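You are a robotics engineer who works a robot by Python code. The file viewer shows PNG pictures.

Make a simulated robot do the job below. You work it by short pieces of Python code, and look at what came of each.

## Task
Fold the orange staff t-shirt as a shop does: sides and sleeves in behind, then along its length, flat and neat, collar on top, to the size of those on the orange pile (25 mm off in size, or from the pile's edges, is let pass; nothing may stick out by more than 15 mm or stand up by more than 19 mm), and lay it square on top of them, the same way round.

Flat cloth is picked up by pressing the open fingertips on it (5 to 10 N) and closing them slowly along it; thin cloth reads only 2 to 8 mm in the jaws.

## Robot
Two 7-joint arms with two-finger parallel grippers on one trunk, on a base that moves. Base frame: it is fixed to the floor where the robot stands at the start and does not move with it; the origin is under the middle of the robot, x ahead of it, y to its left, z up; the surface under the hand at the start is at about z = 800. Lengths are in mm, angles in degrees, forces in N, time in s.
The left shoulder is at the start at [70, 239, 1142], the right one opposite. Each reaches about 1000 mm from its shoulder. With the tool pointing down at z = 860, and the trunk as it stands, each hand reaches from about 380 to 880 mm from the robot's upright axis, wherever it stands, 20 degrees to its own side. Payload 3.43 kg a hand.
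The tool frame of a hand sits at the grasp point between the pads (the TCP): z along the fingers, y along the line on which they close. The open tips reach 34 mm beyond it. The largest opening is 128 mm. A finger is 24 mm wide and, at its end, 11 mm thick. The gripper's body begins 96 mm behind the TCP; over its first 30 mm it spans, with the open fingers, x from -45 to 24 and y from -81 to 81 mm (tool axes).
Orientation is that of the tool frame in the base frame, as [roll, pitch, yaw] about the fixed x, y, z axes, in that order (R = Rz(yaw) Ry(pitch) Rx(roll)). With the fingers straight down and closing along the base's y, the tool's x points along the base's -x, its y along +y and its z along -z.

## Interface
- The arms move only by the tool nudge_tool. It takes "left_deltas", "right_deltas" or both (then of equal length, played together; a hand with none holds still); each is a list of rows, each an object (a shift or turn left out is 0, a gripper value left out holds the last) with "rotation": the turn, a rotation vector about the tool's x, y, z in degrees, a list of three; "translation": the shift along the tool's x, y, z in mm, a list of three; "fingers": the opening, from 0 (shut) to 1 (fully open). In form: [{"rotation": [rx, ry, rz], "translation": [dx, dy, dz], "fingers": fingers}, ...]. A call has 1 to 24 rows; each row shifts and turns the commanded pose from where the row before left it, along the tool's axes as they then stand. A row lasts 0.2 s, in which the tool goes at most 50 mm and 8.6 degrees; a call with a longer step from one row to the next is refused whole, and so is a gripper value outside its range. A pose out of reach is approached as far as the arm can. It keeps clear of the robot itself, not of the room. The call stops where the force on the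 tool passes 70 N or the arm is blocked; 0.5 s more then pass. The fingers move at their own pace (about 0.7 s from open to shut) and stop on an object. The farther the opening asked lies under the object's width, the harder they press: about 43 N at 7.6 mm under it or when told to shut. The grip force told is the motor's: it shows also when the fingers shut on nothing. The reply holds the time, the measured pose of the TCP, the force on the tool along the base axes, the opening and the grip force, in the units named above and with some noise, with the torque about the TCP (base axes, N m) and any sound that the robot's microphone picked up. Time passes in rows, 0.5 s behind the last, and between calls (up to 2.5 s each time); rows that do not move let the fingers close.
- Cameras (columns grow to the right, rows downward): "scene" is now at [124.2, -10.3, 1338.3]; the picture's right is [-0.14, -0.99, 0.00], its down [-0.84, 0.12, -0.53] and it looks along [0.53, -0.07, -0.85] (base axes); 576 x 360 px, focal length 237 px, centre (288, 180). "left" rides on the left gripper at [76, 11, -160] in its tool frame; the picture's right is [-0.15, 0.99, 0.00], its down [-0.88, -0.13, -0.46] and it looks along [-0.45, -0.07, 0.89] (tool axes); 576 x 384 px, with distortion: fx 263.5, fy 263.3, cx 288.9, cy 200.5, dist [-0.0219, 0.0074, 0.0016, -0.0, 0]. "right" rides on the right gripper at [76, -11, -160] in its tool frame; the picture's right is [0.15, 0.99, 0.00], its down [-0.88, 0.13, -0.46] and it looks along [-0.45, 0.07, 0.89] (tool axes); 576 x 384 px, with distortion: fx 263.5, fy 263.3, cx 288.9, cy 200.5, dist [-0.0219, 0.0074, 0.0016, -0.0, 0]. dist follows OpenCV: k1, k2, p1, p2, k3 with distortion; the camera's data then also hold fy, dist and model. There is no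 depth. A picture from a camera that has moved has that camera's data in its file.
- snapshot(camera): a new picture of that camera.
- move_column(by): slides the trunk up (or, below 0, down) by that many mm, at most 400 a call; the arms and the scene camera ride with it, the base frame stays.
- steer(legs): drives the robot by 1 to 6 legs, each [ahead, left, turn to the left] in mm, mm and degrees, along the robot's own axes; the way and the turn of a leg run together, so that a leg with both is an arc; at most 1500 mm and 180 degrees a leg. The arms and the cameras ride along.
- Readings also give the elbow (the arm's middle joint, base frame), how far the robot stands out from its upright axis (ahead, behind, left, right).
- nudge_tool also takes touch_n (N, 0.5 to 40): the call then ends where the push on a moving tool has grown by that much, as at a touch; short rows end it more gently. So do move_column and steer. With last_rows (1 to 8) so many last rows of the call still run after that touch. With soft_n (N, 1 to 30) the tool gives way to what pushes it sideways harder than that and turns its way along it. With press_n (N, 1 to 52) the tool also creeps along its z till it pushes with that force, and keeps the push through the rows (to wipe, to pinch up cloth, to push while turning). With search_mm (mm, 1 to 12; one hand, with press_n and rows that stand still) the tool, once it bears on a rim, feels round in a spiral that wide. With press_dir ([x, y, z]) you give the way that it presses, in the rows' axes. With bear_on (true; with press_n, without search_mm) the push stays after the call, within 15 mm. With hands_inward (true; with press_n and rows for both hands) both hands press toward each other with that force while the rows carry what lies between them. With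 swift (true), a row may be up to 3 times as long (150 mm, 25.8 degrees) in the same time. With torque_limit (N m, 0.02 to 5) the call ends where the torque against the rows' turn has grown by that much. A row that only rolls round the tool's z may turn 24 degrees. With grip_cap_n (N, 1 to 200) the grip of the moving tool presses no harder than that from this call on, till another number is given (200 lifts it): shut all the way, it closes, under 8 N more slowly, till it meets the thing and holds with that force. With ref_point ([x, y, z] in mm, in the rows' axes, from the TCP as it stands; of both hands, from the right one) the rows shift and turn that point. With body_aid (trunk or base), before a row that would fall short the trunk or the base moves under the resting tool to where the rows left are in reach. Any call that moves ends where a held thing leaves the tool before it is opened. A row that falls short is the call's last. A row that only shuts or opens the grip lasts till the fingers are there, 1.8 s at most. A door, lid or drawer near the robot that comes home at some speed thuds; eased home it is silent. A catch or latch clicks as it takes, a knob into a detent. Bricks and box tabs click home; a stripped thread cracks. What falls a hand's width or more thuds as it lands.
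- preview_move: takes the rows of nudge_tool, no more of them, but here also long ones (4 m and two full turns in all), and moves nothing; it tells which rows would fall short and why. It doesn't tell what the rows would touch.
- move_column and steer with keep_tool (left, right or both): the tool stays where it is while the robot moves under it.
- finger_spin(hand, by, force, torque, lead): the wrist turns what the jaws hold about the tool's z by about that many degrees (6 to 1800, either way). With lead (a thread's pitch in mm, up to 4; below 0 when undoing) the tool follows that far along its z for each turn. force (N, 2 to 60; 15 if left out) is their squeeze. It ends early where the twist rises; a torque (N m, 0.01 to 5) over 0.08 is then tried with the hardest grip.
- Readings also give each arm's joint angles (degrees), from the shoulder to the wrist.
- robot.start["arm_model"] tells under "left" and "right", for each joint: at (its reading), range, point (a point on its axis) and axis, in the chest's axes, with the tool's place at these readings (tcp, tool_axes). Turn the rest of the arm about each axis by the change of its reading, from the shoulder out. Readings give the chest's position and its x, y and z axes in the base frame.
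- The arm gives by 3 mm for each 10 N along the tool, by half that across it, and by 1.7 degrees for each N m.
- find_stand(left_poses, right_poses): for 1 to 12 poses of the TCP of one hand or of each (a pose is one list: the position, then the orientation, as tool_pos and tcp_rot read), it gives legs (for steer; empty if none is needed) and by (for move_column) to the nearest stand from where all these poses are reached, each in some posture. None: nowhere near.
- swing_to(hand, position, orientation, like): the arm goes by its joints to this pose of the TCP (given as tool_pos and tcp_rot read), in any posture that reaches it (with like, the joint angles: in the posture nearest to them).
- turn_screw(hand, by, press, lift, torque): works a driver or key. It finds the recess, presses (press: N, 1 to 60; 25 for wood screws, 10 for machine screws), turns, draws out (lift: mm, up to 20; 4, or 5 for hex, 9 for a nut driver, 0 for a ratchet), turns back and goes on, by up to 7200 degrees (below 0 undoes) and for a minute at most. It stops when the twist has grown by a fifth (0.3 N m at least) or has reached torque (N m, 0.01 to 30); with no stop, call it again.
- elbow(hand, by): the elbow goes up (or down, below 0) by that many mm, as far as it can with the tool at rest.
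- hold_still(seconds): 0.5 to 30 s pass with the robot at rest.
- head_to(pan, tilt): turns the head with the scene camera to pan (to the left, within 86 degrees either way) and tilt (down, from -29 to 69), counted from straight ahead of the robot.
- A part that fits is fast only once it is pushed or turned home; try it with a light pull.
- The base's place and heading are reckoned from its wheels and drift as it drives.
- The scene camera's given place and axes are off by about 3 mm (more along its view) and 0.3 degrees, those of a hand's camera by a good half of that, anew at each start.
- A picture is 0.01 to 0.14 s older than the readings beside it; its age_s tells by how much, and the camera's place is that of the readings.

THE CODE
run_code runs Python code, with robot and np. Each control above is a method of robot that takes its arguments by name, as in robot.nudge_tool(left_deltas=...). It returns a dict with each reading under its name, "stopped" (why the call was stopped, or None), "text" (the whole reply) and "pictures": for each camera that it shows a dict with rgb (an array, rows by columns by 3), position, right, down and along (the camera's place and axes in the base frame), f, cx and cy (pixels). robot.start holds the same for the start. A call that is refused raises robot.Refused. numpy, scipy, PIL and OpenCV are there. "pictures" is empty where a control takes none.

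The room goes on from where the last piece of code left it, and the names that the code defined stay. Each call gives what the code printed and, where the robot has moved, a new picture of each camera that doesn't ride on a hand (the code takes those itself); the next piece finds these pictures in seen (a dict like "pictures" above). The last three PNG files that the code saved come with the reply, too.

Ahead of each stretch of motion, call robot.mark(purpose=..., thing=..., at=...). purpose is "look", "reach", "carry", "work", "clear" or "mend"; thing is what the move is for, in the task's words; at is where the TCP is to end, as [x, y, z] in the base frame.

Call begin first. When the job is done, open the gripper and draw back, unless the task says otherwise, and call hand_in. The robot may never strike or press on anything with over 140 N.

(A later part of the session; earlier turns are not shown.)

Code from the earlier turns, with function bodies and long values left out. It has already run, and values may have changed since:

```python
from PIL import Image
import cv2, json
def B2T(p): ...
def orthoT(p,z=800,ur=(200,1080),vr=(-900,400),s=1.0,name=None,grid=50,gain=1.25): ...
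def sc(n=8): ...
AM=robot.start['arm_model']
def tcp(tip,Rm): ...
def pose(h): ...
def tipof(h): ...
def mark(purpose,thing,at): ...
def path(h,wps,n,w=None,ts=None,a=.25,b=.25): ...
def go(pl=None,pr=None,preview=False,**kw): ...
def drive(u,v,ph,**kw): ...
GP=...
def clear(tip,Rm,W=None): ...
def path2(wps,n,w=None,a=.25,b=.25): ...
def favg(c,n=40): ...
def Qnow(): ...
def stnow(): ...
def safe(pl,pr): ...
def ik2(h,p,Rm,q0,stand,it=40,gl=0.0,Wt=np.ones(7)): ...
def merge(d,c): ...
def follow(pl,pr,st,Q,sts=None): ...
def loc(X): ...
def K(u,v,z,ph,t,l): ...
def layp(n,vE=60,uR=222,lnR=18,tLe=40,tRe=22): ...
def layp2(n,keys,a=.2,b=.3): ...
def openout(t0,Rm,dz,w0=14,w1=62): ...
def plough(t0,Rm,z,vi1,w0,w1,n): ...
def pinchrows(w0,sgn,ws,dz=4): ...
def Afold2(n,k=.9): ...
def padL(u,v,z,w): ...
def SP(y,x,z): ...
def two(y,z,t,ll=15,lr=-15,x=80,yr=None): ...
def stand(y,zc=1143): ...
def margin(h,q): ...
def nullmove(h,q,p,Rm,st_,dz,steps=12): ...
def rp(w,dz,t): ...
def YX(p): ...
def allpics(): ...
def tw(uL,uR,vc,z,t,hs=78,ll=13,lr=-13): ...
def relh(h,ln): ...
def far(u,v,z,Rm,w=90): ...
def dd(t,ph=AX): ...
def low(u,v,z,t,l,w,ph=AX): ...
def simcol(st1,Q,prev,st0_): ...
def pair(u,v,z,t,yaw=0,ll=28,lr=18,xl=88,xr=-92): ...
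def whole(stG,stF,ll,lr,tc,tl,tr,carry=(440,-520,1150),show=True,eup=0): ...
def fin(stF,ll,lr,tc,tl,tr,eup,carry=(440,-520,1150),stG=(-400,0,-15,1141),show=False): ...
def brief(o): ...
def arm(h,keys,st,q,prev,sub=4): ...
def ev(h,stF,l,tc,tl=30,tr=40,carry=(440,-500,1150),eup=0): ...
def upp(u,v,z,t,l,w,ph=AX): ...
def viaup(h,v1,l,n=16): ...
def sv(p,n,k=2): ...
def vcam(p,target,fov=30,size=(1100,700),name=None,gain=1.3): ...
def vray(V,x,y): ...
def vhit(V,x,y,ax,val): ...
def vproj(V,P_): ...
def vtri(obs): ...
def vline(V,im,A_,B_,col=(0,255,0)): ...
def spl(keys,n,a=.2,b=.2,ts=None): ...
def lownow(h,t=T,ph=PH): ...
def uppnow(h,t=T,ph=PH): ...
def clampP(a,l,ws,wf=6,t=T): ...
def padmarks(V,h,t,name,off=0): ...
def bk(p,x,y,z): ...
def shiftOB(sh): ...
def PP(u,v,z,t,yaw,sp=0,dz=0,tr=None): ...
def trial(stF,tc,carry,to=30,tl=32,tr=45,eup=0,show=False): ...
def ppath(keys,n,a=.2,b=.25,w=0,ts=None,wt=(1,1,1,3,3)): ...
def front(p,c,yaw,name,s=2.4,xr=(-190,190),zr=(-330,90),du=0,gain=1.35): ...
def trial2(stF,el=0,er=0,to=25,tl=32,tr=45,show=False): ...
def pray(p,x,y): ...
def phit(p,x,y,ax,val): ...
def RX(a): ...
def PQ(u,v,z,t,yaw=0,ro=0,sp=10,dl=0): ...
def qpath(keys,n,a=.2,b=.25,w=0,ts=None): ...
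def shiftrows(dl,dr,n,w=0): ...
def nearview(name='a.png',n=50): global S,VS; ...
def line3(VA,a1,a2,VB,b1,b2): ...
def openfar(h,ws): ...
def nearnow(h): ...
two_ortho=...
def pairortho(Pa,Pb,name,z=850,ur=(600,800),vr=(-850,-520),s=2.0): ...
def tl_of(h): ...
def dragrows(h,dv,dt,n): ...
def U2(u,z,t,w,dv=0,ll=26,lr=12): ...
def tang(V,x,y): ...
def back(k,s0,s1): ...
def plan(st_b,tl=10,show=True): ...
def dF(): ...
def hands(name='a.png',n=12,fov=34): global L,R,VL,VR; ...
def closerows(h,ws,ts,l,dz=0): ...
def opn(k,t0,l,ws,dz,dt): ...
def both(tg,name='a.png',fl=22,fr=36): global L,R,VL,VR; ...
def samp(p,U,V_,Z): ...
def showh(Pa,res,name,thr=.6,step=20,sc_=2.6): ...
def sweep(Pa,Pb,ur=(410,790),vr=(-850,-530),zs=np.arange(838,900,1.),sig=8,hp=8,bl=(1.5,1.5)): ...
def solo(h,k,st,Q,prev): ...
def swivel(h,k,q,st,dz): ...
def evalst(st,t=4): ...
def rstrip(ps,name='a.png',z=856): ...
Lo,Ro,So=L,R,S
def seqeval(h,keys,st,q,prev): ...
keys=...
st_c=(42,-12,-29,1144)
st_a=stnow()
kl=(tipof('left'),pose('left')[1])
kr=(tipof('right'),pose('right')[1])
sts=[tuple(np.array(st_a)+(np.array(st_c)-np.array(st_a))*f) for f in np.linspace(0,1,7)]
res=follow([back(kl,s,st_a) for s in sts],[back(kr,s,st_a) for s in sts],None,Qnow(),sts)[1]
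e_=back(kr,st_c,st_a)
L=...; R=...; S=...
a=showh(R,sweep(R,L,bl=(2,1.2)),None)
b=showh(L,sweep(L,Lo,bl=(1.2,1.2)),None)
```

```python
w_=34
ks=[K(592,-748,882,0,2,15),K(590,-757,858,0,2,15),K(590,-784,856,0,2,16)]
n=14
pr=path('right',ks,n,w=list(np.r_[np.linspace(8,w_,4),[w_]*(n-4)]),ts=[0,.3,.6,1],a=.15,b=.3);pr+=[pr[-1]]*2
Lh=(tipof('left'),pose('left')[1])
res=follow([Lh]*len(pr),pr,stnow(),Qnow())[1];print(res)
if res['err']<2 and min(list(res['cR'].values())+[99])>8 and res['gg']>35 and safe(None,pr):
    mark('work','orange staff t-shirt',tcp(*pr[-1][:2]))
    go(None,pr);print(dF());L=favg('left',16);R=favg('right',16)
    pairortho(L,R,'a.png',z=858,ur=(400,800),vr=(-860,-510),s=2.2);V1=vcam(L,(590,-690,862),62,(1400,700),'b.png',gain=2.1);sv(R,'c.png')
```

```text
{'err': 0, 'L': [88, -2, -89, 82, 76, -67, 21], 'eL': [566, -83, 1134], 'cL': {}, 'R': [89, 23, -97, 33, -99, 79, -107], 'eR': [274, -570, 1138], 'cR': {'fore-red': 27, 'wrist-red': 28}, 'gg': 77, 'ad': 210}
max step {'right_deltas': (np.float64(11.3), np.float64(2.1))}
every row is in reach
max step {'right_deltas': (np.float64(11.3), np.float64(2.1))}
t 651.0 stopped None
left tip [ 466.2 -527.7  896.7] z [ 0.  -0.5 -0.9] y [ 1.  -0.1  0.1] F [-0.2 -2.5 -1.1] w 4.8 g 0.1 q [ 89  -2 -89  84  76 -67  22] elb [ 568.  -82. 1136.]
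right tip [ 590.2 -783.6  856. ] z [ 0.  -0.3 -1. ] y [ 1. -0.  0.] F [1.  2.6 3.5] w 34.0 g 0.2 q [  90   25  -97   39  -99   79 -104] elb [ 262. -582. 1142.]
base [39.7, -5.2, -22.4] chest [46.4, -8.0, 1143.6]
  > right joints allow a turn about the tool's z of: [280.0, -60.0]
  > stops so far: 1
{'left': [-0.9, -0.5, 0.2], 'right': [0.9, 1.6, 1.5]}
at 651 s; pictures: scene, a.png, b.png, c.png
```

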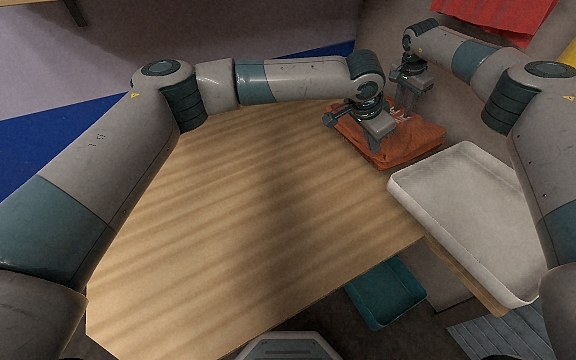

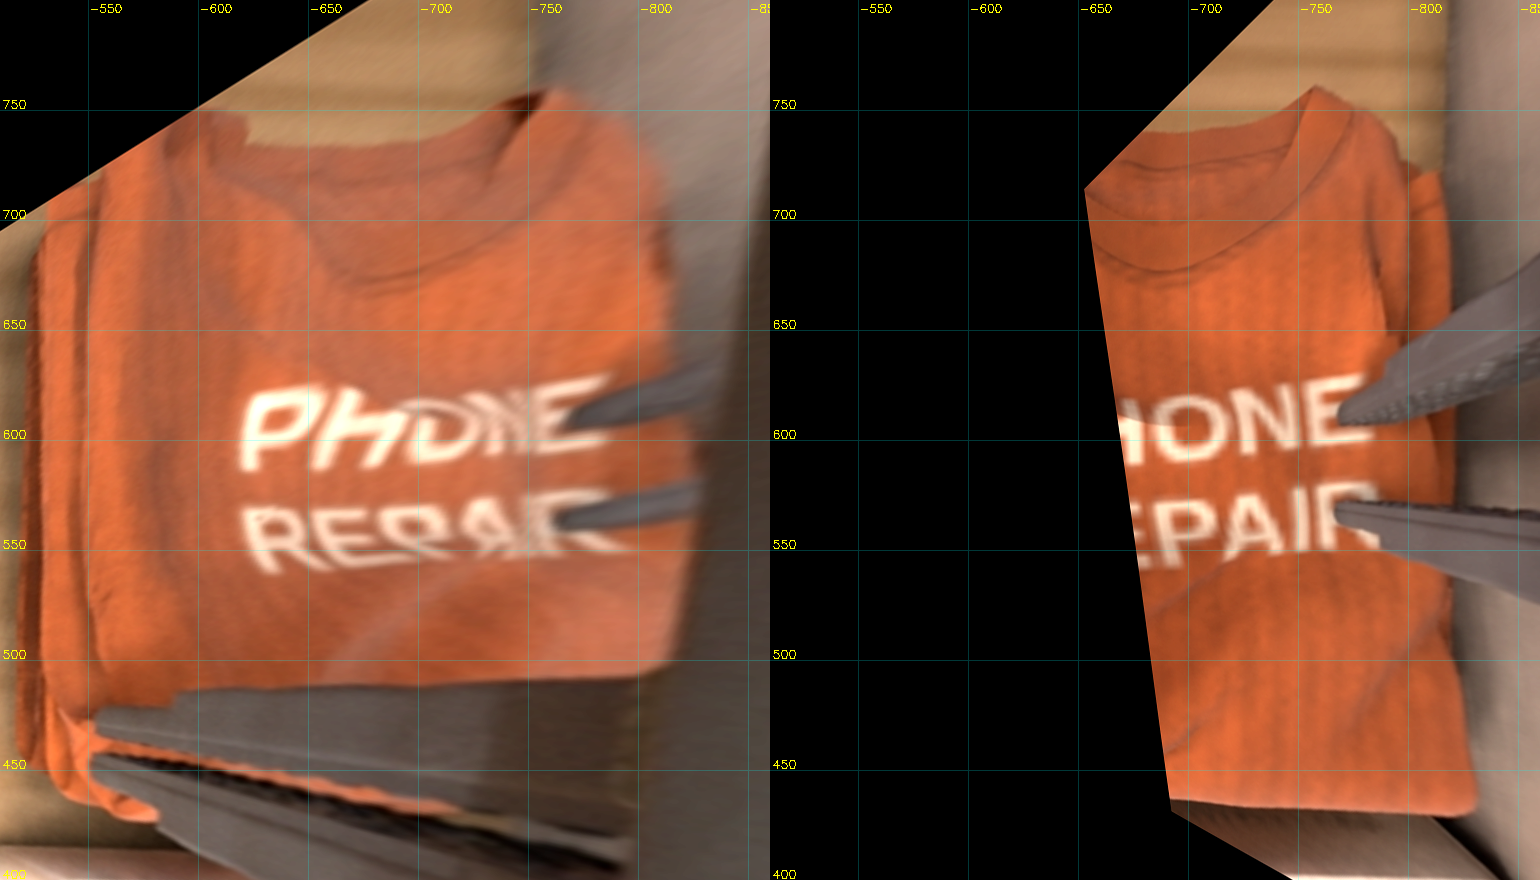

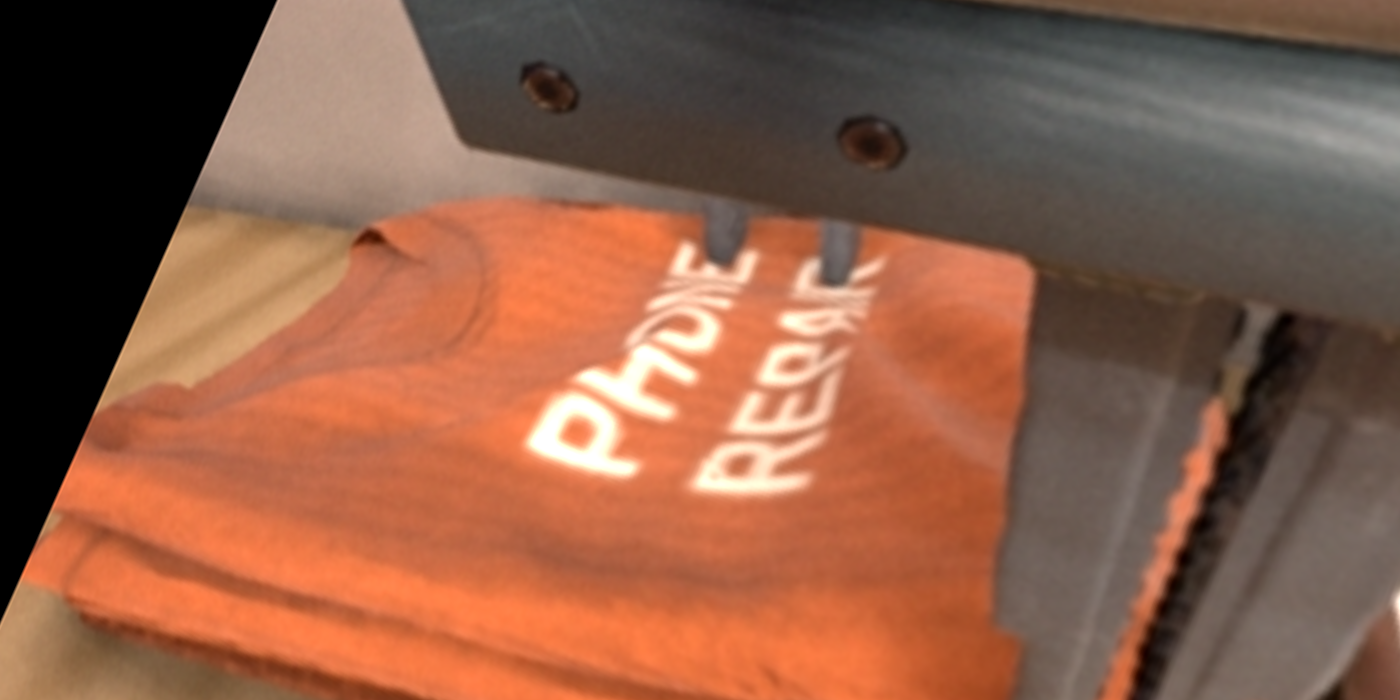

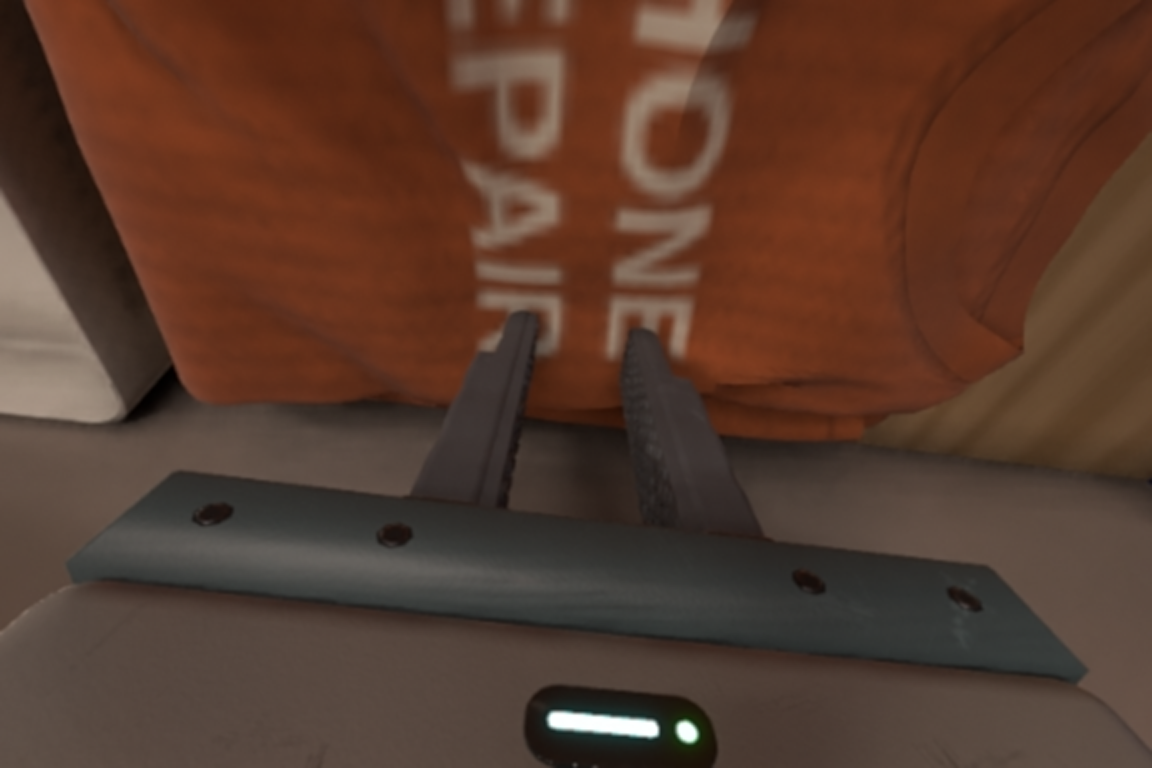

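```python
t0=tipof('right');Rr=pose('right')[1]
pr=path('right',[(t0+[0,-5,-7],Rr)],4,w=None);pr+=[pr[-1]]*3
mark('work','orange staff t-shirt',tcp(*pr[-1][:2]))
go(None,pr);print(dF());Rp1=favg('right',12)
kr=K(530,-780,908,0,3,16);kl=K(470,-480,915,0,4,32)
n=9
pr=path('right',[(tipof('right')+[-1,0,24],Rr),kr],n,w=None);pl=path('left',[kl],n,w=None)
res=follow(pl,pr,stnow(),Qnow())[1];print(res)
if res['err']<2 and min(list(res['cR'].values())+[99])>8 and res['gg']>35 and safe(pl,pr):
    mark('reach','orange staff t-shirt',tcp(*kr))
    go(pl,pr);L=favg('left',24);R=favg('right',24);S=sc(30)
    pairortho(L,R,'a.png',z=858,ur=(400,800),vr=(-860,-510),s=2.2);V1=vcam(L,(570,-690,862),62,(1400,700),'b.png',gain=2.1)
    a=showh(R,sweep(R,L,bl=(2,1.2)),'c.png')
```

```text
max step {'right_deltas': (np.float64(2.6), np.float64(0.0))}
t 652.6 stopped None
left tip [ 466.1 -527.2  896.9] z [ 0.  -0.5 -0.9] y [ 1.  -0.1  0.1] F [-0.6 -2.6 -1.1] w 4.8 g 0.1 q [ 89  -2 -89  83  76 -67  22] elb [ 568.  -82. 1135.]
right tip [ 590.6 -787.4  851.9] z [ 0.  -0.3 -1. ] y [ 1. -0.  0.] F [-0.2  6.2  9.1] w 34.0 g 0.6 q [  90   24  -97   35  -99   79 -106] elb [ 269. -576. 1138.]
base [39.7, -5.2, -22.4] chest [45.6, -6.9, 1143.7]
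  > right joints allow a turn about the tool's z of: [280.0, -60.0]
  > stops so far: 1
{'left': [-0.8, -0.8, 0.0], 'right': [-0.4, 4.3, 7.0]}
{'err': 0, 'L': [89, 6, -89, 98, 69, -66, 34], 'eL': [598, -31, 1138], 'cL': {}, 'R': [95, 37, -98, 59, -100, 84, -96], 'eR': [187, -631, 1174], 'cR': {'wrist-red': 14, 'fore-red': 16, 'grip-red': 35}, 'gg': 118, 'ad': 229}
max step {'left_deltas': (np.float64(7.1), np.float64(0.9)), 'right_deltas': (np.float64(15.6), np.float64(0.1))}
every row is in reach
max step {'left_deltas': (np.float64(7.1), np.float64(0.9)), 'right_deltas': (np.float64(15.6), np.float64(0.1))}
t 658.3 stopped None
left tip [ 470.2 -480.6  914.5] z [ 0.1 -0.5 -0.8] y [ 1.  -0.   0.1] F [ 0.3 -2.7 -1.1] w 4.8 g 0.1 q [ 89   6 -88  99  68 -67  34] elb [ 600.  -30. 1136.]
right tip [ 529.3 -781.1  904.3] z [ 0.1 -0.3 -1. ] y [ 1.  -0.   0.1] F [0.8 1.4 2.4] w 34.0 g 0.1 q [  96   38  -98   62 -100   84  -94] elb [ 180. -634. 1174.]
base [39.7, -5.2, -22.4] chest [46.2, -8.2, 1143.6]
  > left joints allow a turn about the tool's z of: [210.0, -170.0]
  > right joints allow a turn about the tool's z of: [270.0, -70.0]
  > stops so far: 1
at 658 s; pictures: scene, a.png, b.png, c.png
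```

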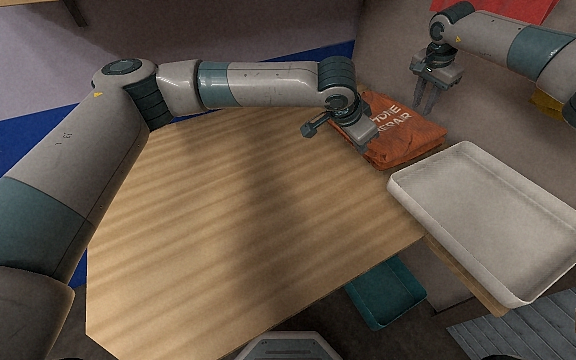

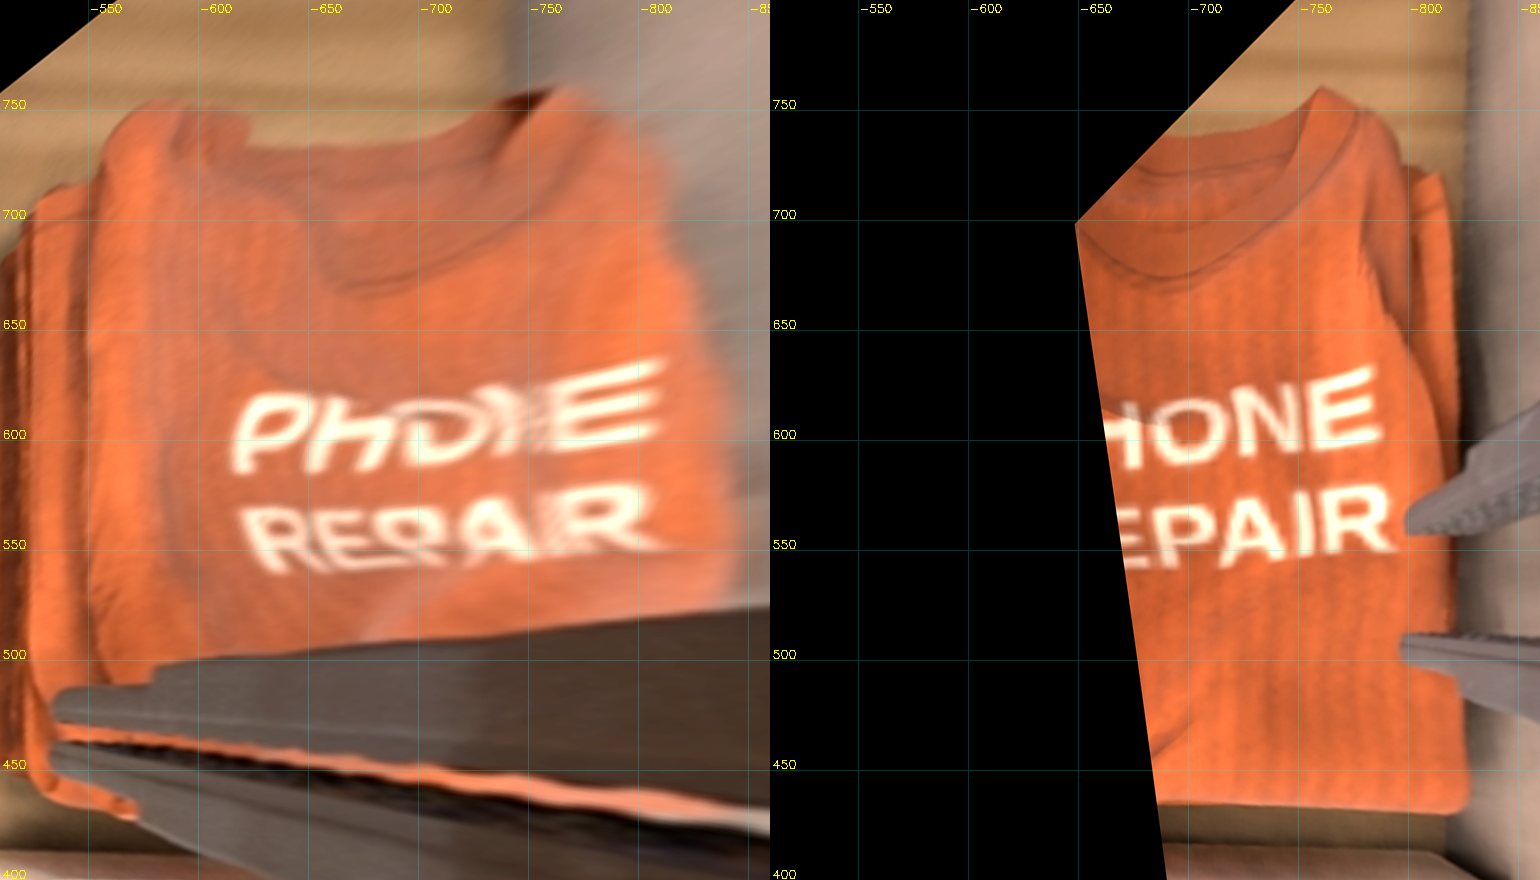

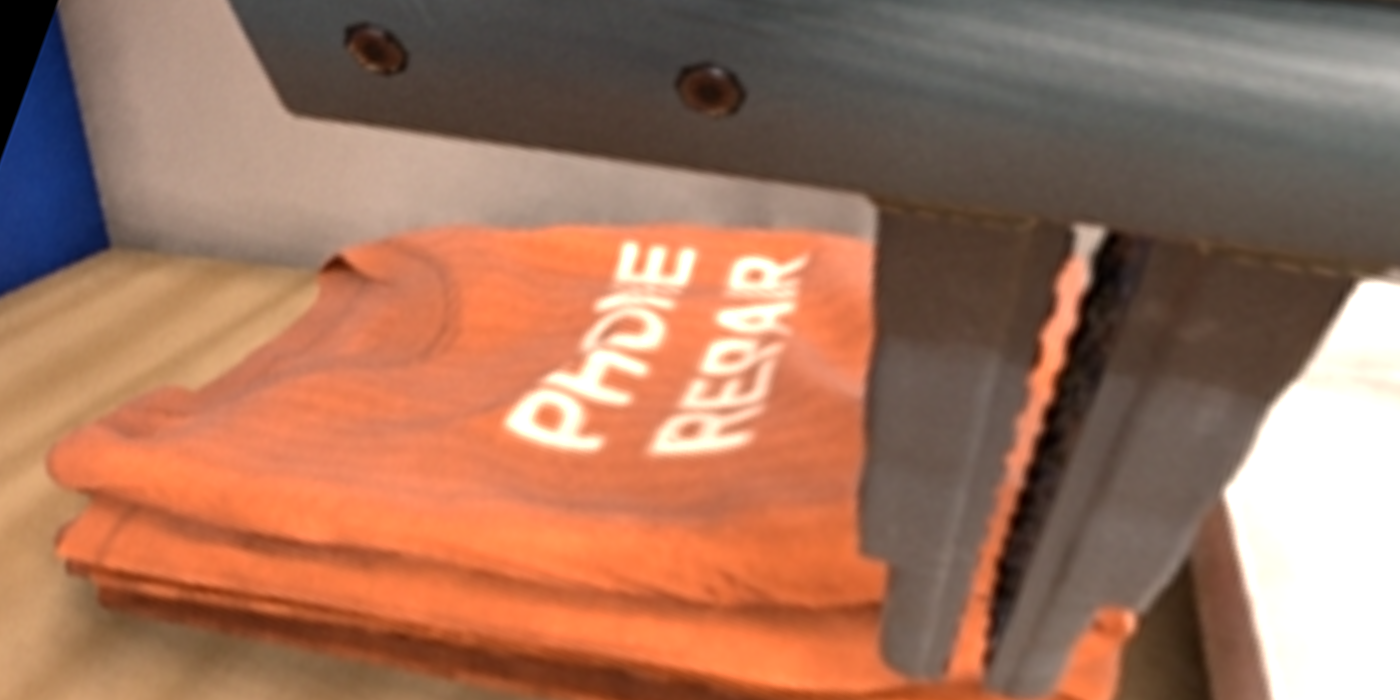

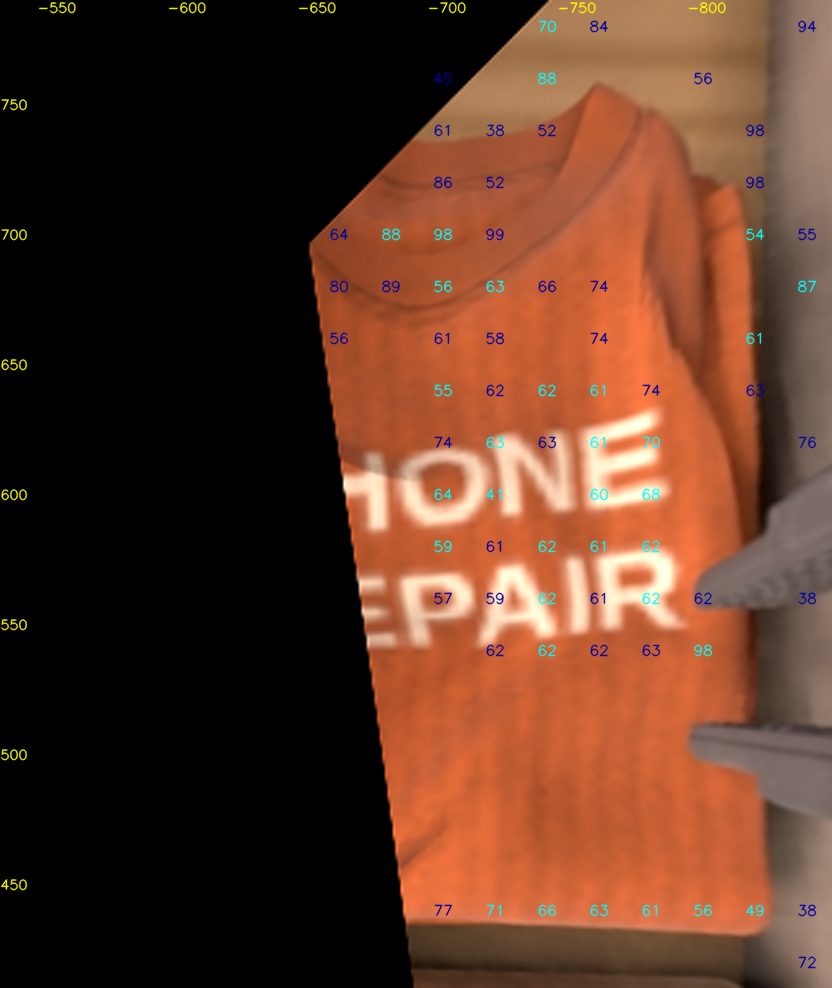

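```python
Lr,Rr_,Sr=L,R,S
Rh=(tipof('right'),pose('right')[1])
for t,l in((0,72),(10,72),(-10,72)):
    k=K(585,-490,898,0,t,l);p=tcp(*k);cam=p+k[1]@np.array([76,11,-160])
    print(t,l,cam.round(),solo('left',k,stnow(),Qnow(),(tipof('left'),pose('left')[1])),(GP@k[1].T+p)[:,2].min().round())
print(AM['left']['range'])
```

```text
0 72 [ 596. -282.  886.] (0, [66, 23, -81, 95, 43, -21, 27], [611, 104, 987], {}) 857.0
10 72 [ 598. -282.  888.] (0, [66, 23, -82, 97, 31, -24, 29], [610, 103, 985], {}) 851.0
-10 72 [ 594. -282.  884.] (0, [67, 23, -81, 93, 56, -19, 24], [612, 105, 990], {}) 851.0
[[-66.0, 170.0], [-23.0, 147.0], [-147.0, 147.0], [2.0, 144.0], [-164.0, 164.0], [-115.0, 115.0], [-172.0, 172.0]]
at 658 s; pictures: none, as the robot has not moved
```

```python
k=K(590,-490,897,0,0,75);n=12
pl=path('left',[k],n,w=None,a=.25,b=.3)
res=follow(pl,[Rh]*n,stnow(),Qnow())[1];print(res)
def side(name='a.png',P=None,n=30,ret=False):
    "side view: u runs to the left; lines are heights at the near (left) edge v=-560 and the far edge v=-810"
    global L
    if P is None: L=favg('left',n);P=L
    C=B2T(P['position']);V=vcam(P,(C[0],-690,C[2]),72,(1800,700),gain=2.0);im=V['im'].copy()[230:600]
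    im=cv2.resize(im,None,fx=1,fy=2,interpolation=cv2.INTER_CUBIC)
    for v,col,us in((-560,(0,255,255),(410,770)),(-810,(0,255,0),(400,790))):
        for z in(840,850,860,870,880,890):
            for u in us:
                x,y=vproj(V,(u,v,z));cv2.line(im,(int(x)-14,int((y-230)*2)),(int(x)+14,int((y-230)*2)),col,1);cv2.putText(im,str(z),(int(x)+16,int((y-230)*2)+4),0,.4,col,1,cv2.LINE_AA)
    cv2.line(im,(0,240),(1800,240),(255,255,255),1);cv2.putText(im,'z=%.1f'%C[2],(5,235),0,.6,(255,255,255),1)
    if name: Image.fromarray(im).save(name)
    return (V,im) if ret else None
if res['err']<2 and safe(pl,None):
    mark('look','orange staff t-shirt',tcp(*k))
    go(pl,None);side();sv(L,'b.png');S=sc(40);orthoT(S,858,(380,820),(-880,-500),2.2,'c.png',gain=1.7)
```

```text
{'err': 0, 'L': [65, 23, -81, 94, 40, -18, 28], 'eL': [607, 109, 976], 'cL': {}, 'R': [95, 37, -98, 59, -100, 83, -96], 'eR': [186, -631, 1171], 'cR': {'grip-red': 38, 'wrist-red': 17, 'fore-red': 22}, 'gg': 180, 'ad': 353}
max step {'left_deltas': (np.float64(13.3), np.float64(4.5))}
every row is in reach
max step {'left_deltas': (np.float64(13.3), np.float64(4.5))}
t 661.1 stopped None
left tip [ 590.  -488.9  897.8] z [ 0.  -1.  -0.3] y [1. 0. 0.] F [-0.3 -2.7 -3.2] w 4.8 g 0.0 q [ 64  24 -80  96  38 -19  29] elb [609. 112. 972.]
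right tip [ 529.1 -781.4  904.7] z [ 0.1 -0.3 -1. ] y [ 1.  -0.   0.1] F [0.9 1.7 1.6] w 34.0 g 0.1 q [  96   38  -98   62 -100   84  -95] elb [ 180. -634. 1173.]
base [39.7, -5.2, -22.4] chest [46.5, -7.5, 1142.8]
  > left joints allow a turn about the tool's z of: [340.0, -210.0]
  > stops so far: 1
at 661 s; pictures: scene, a.png, b.png, c.png
```

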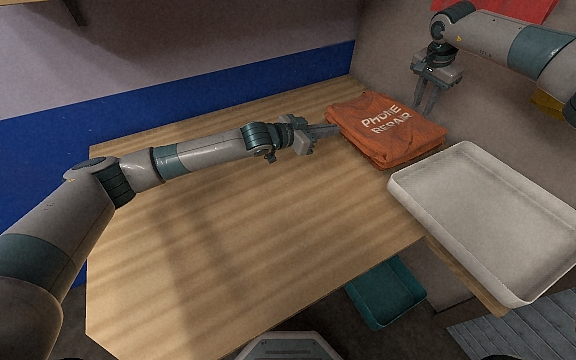

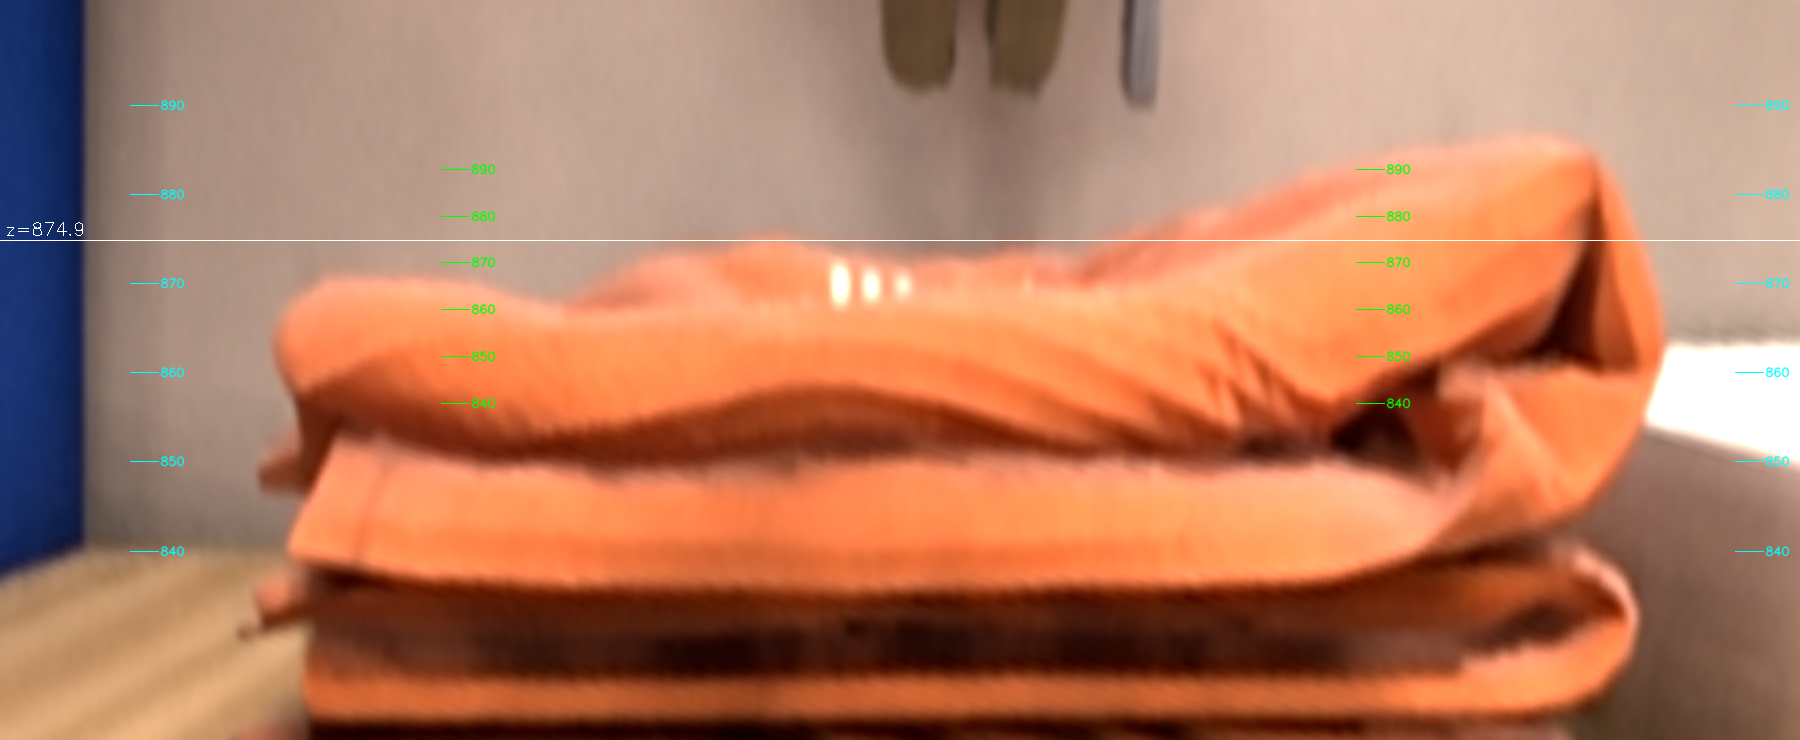

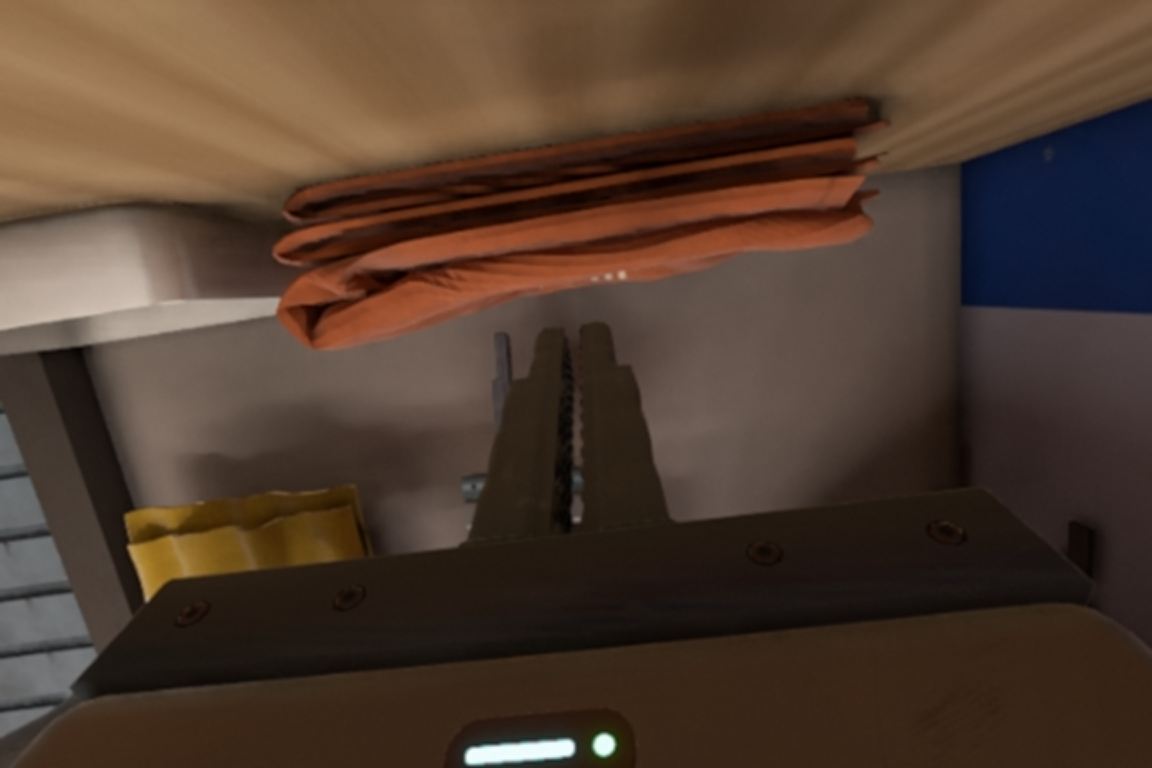

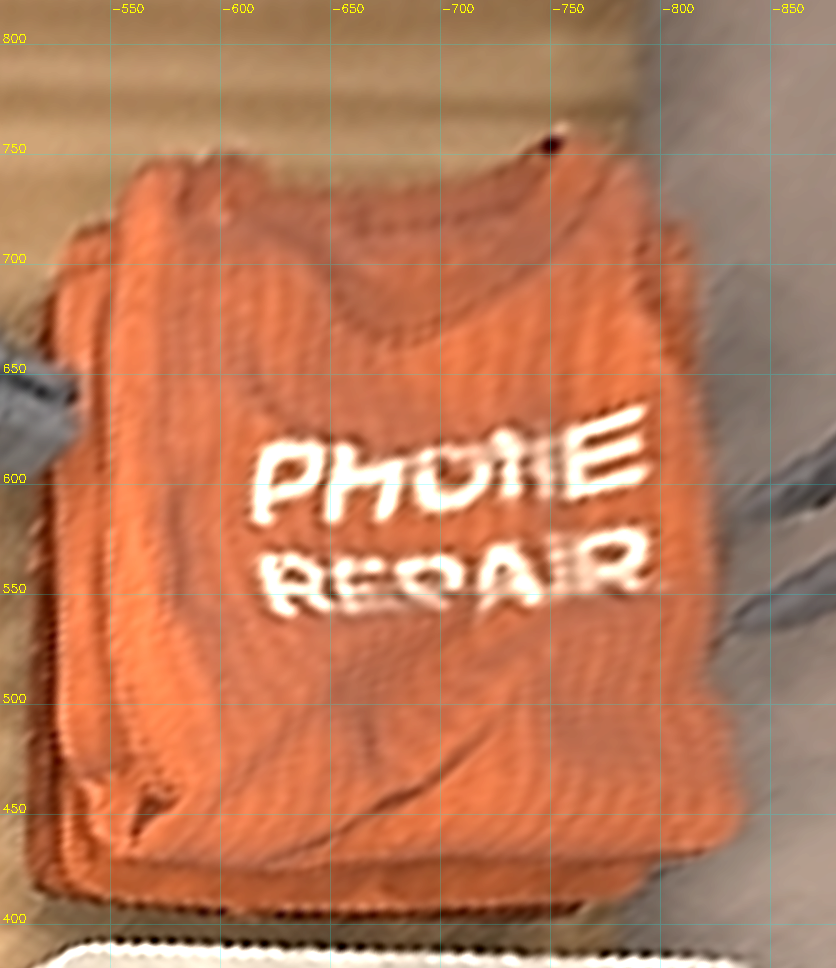

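```python
Ls0,Ss0=L,S
Lh=(tipof('left'),pose('left')[1])
d1=K(450,-578,856,0,3,5)
n=18
pr=path('right',[K(490,-690,915,0,3,10),K(454,-585,903,0,3,5),K(451,-579,882,0,3,5),d1],n,w=list(np.r_[np.linspace(30,6,8),[6]*(n-8)]),ts=[0,.3,.58,.75,1],a=.2,b=.3);pr+=[pr[-1]]*2
res=follow([Lh]*len(pr),pr,stnow(),Qnow())[1];print(res)
if res['err']<2 and min(list(res['cR'].values())+[99])>8 and res['gg']>35 and safe(None,pr):
    mark('work','orange staff t-shirt',tcp(*d1))
    go(None,pr);print(dF());side();S=sc(30);two_ortho(Ss0,S,'b.png')
```

```text
{'err': 0, 'L': [65, 23, -81, 95, 39, -18, 29], 'eL': [608, 109, 975], 'cL': {}, 'R': [92, 48, -96, 101, -95, 85, -65], 'eR': [116, -661, 1152], 'cR': {'grip-red': 37, 'wrist-red': 20, 'fore-red': 25, 'grip-tray': 41}, 'gg': 104, 'ad': 393}
max step {'right_deltas': (np.float64(33.2), np.float64(1.4))}
every row is in reach
max step {'right_deltas': (np.float64(33.2), np.float64(1.4))}
t 665.5 stopped None
left tip [ 590.3 -489.   897.9] z [ 0.  -1.  -0.3] y [1. 0. 0.] F [ 0.3 -2.4 -3.1] w 4.8 g 0.1 q [ 64  24 -80  96  38 -20  29] elb [609. 112. 970.]
right tip [ 449.7 -578.2  855.4] z [ 0.1 -0.1 -1. ] y [ 1.  -0.   0.1] F [0.6 1.5 3.7] w 6.3 g 0.1 q [ 93  48 -97 102 -95  85 -64] elb [ 114. -663. 1154.]
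base [39.7, -5.2, -22.5] chest [46.0, -7.2, 1139.5]
  > right joints allow a turn about the tool's z of: [240.0, -100.0]
  > stops so far: 1
{'left': [0.0, -0.5, -2.1], 'right': [0.6, -0.0, 1.8]}
at 666 s; pictures: scene, a.png, b.png
```

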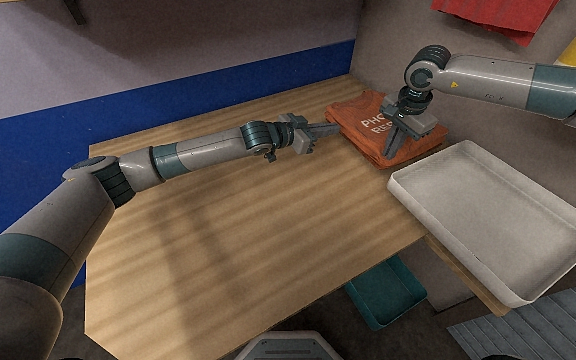

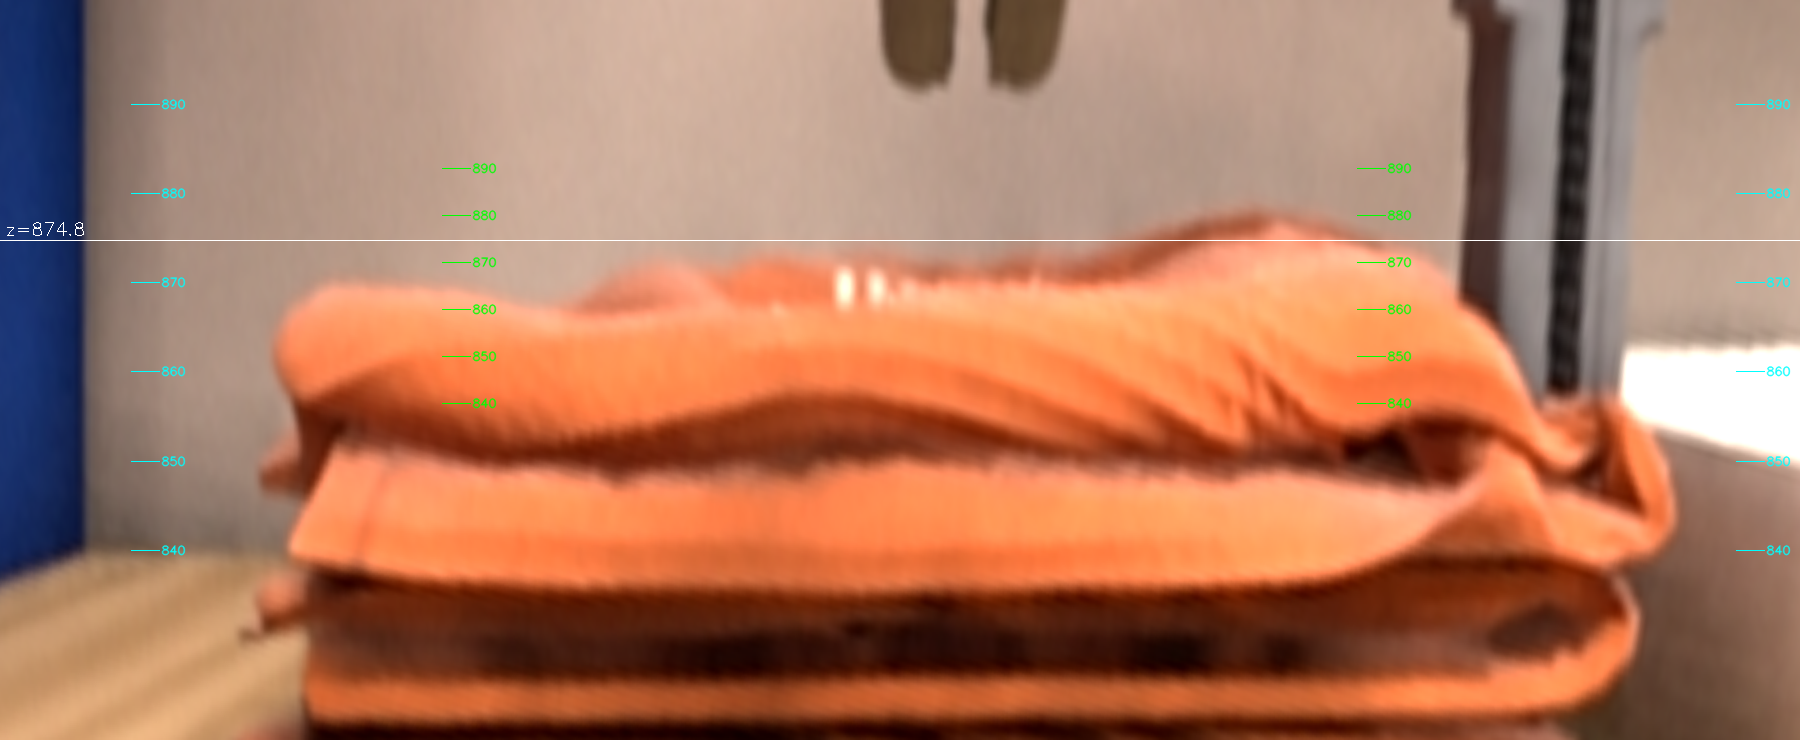

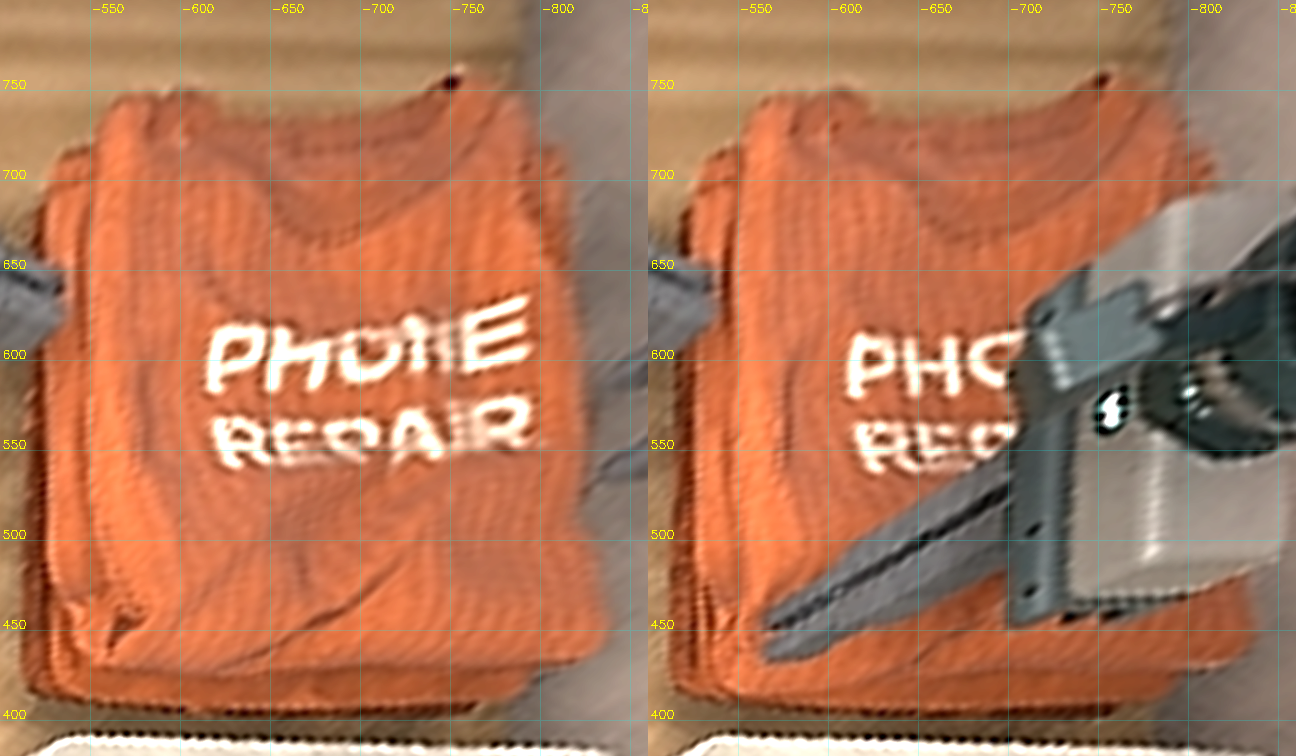

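```python
t0=tipof('right');Rr=pose('right')[1]
pr=path('right',[(t0+[-6,1,-4],Rr),(t0+[-7,1,-12],Rr)],6,w=None);pr+=[pr[-1]]*4
mark('work','orange staff t-shirt',tcp(*pr[-1][:2]))
go(None,pr);print(dF());_,im1=side(None,ret=True)
kr=K(448,-630,902,0,3,5)
pr=path('right',[(tipof('right')+[0,-2,28],Rr),kr],8,w=None)
mark('reach','orange staff t-shirt',tcp(*kr))
go(None,pr);_,im2=side(None,ret=True);Image.fromarray(np.vstack([im1[60:],im2[60:]])).save('a.png')
```

```text
max step {'right_deltas': (np.float64(3.4), np.float64(0.0))}
t 667.7 stopped None
left tip [ 590.2 -488.5  898. ] z [ 0.  -1.  -0.3] y [1. 0. 0.] F [ 0.5 -2.7 -3.4] w 4.8 g 0.0 q [ 64  24 -80  96  38 -19  29] elb [609. 112. 970.]
right tip [ 443.6 -577.8  847.1] z [ 0.1 -0.1 -1. ] y [1.  0.  0.1] F [ 2.3  1.5 11.2] w 6.3 g 0.1 q [ 92  49 -97 103 -96  84 -64] elb [ 107. -664. 1149.]
base [39.7, -5.2, -22.4] chest [45.6, -6.5, 1139.6]
  > right joints allow a turn about the tool's z of: [240.0, -100.0]
  > stops so far: 1
{'left': [-0.1, -1.1, -2.2], 'right': [2.2, 0.3, 9.1]}
max step {'right_deltas': (np.float64(15.2), np.float64(0.1))}
t 670.0 stopped None
left tip [ 590.3 -489.   897.9] z [ 0.  -1.  -0.3] y [1. 0. 0.] F [ 0.3 -2.9 -3.4] w 4.8 g 0.1 q [ 64  24 -79  96  38 -20  29] elb [609. 112. 970.]
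right tip [ 447.1 -630.7  897.9] z [ 0.1 -0.1 -1. ] y [1.  0.  0.1] F [0.5 1.9 2.3] w 6.3 g 0.1 q [ 96  50 -95  96 -92  88 -74] elb [  98. -666. 1169.]
base [39.7, -5.2, -22.4] chest [46.0, -7.4, 1139.5]
  > right joints allow a turn about the tool's z of: [240.0, -90.0]
  > stops so far: 1
at 670 s; pictures: scene, a.png
```

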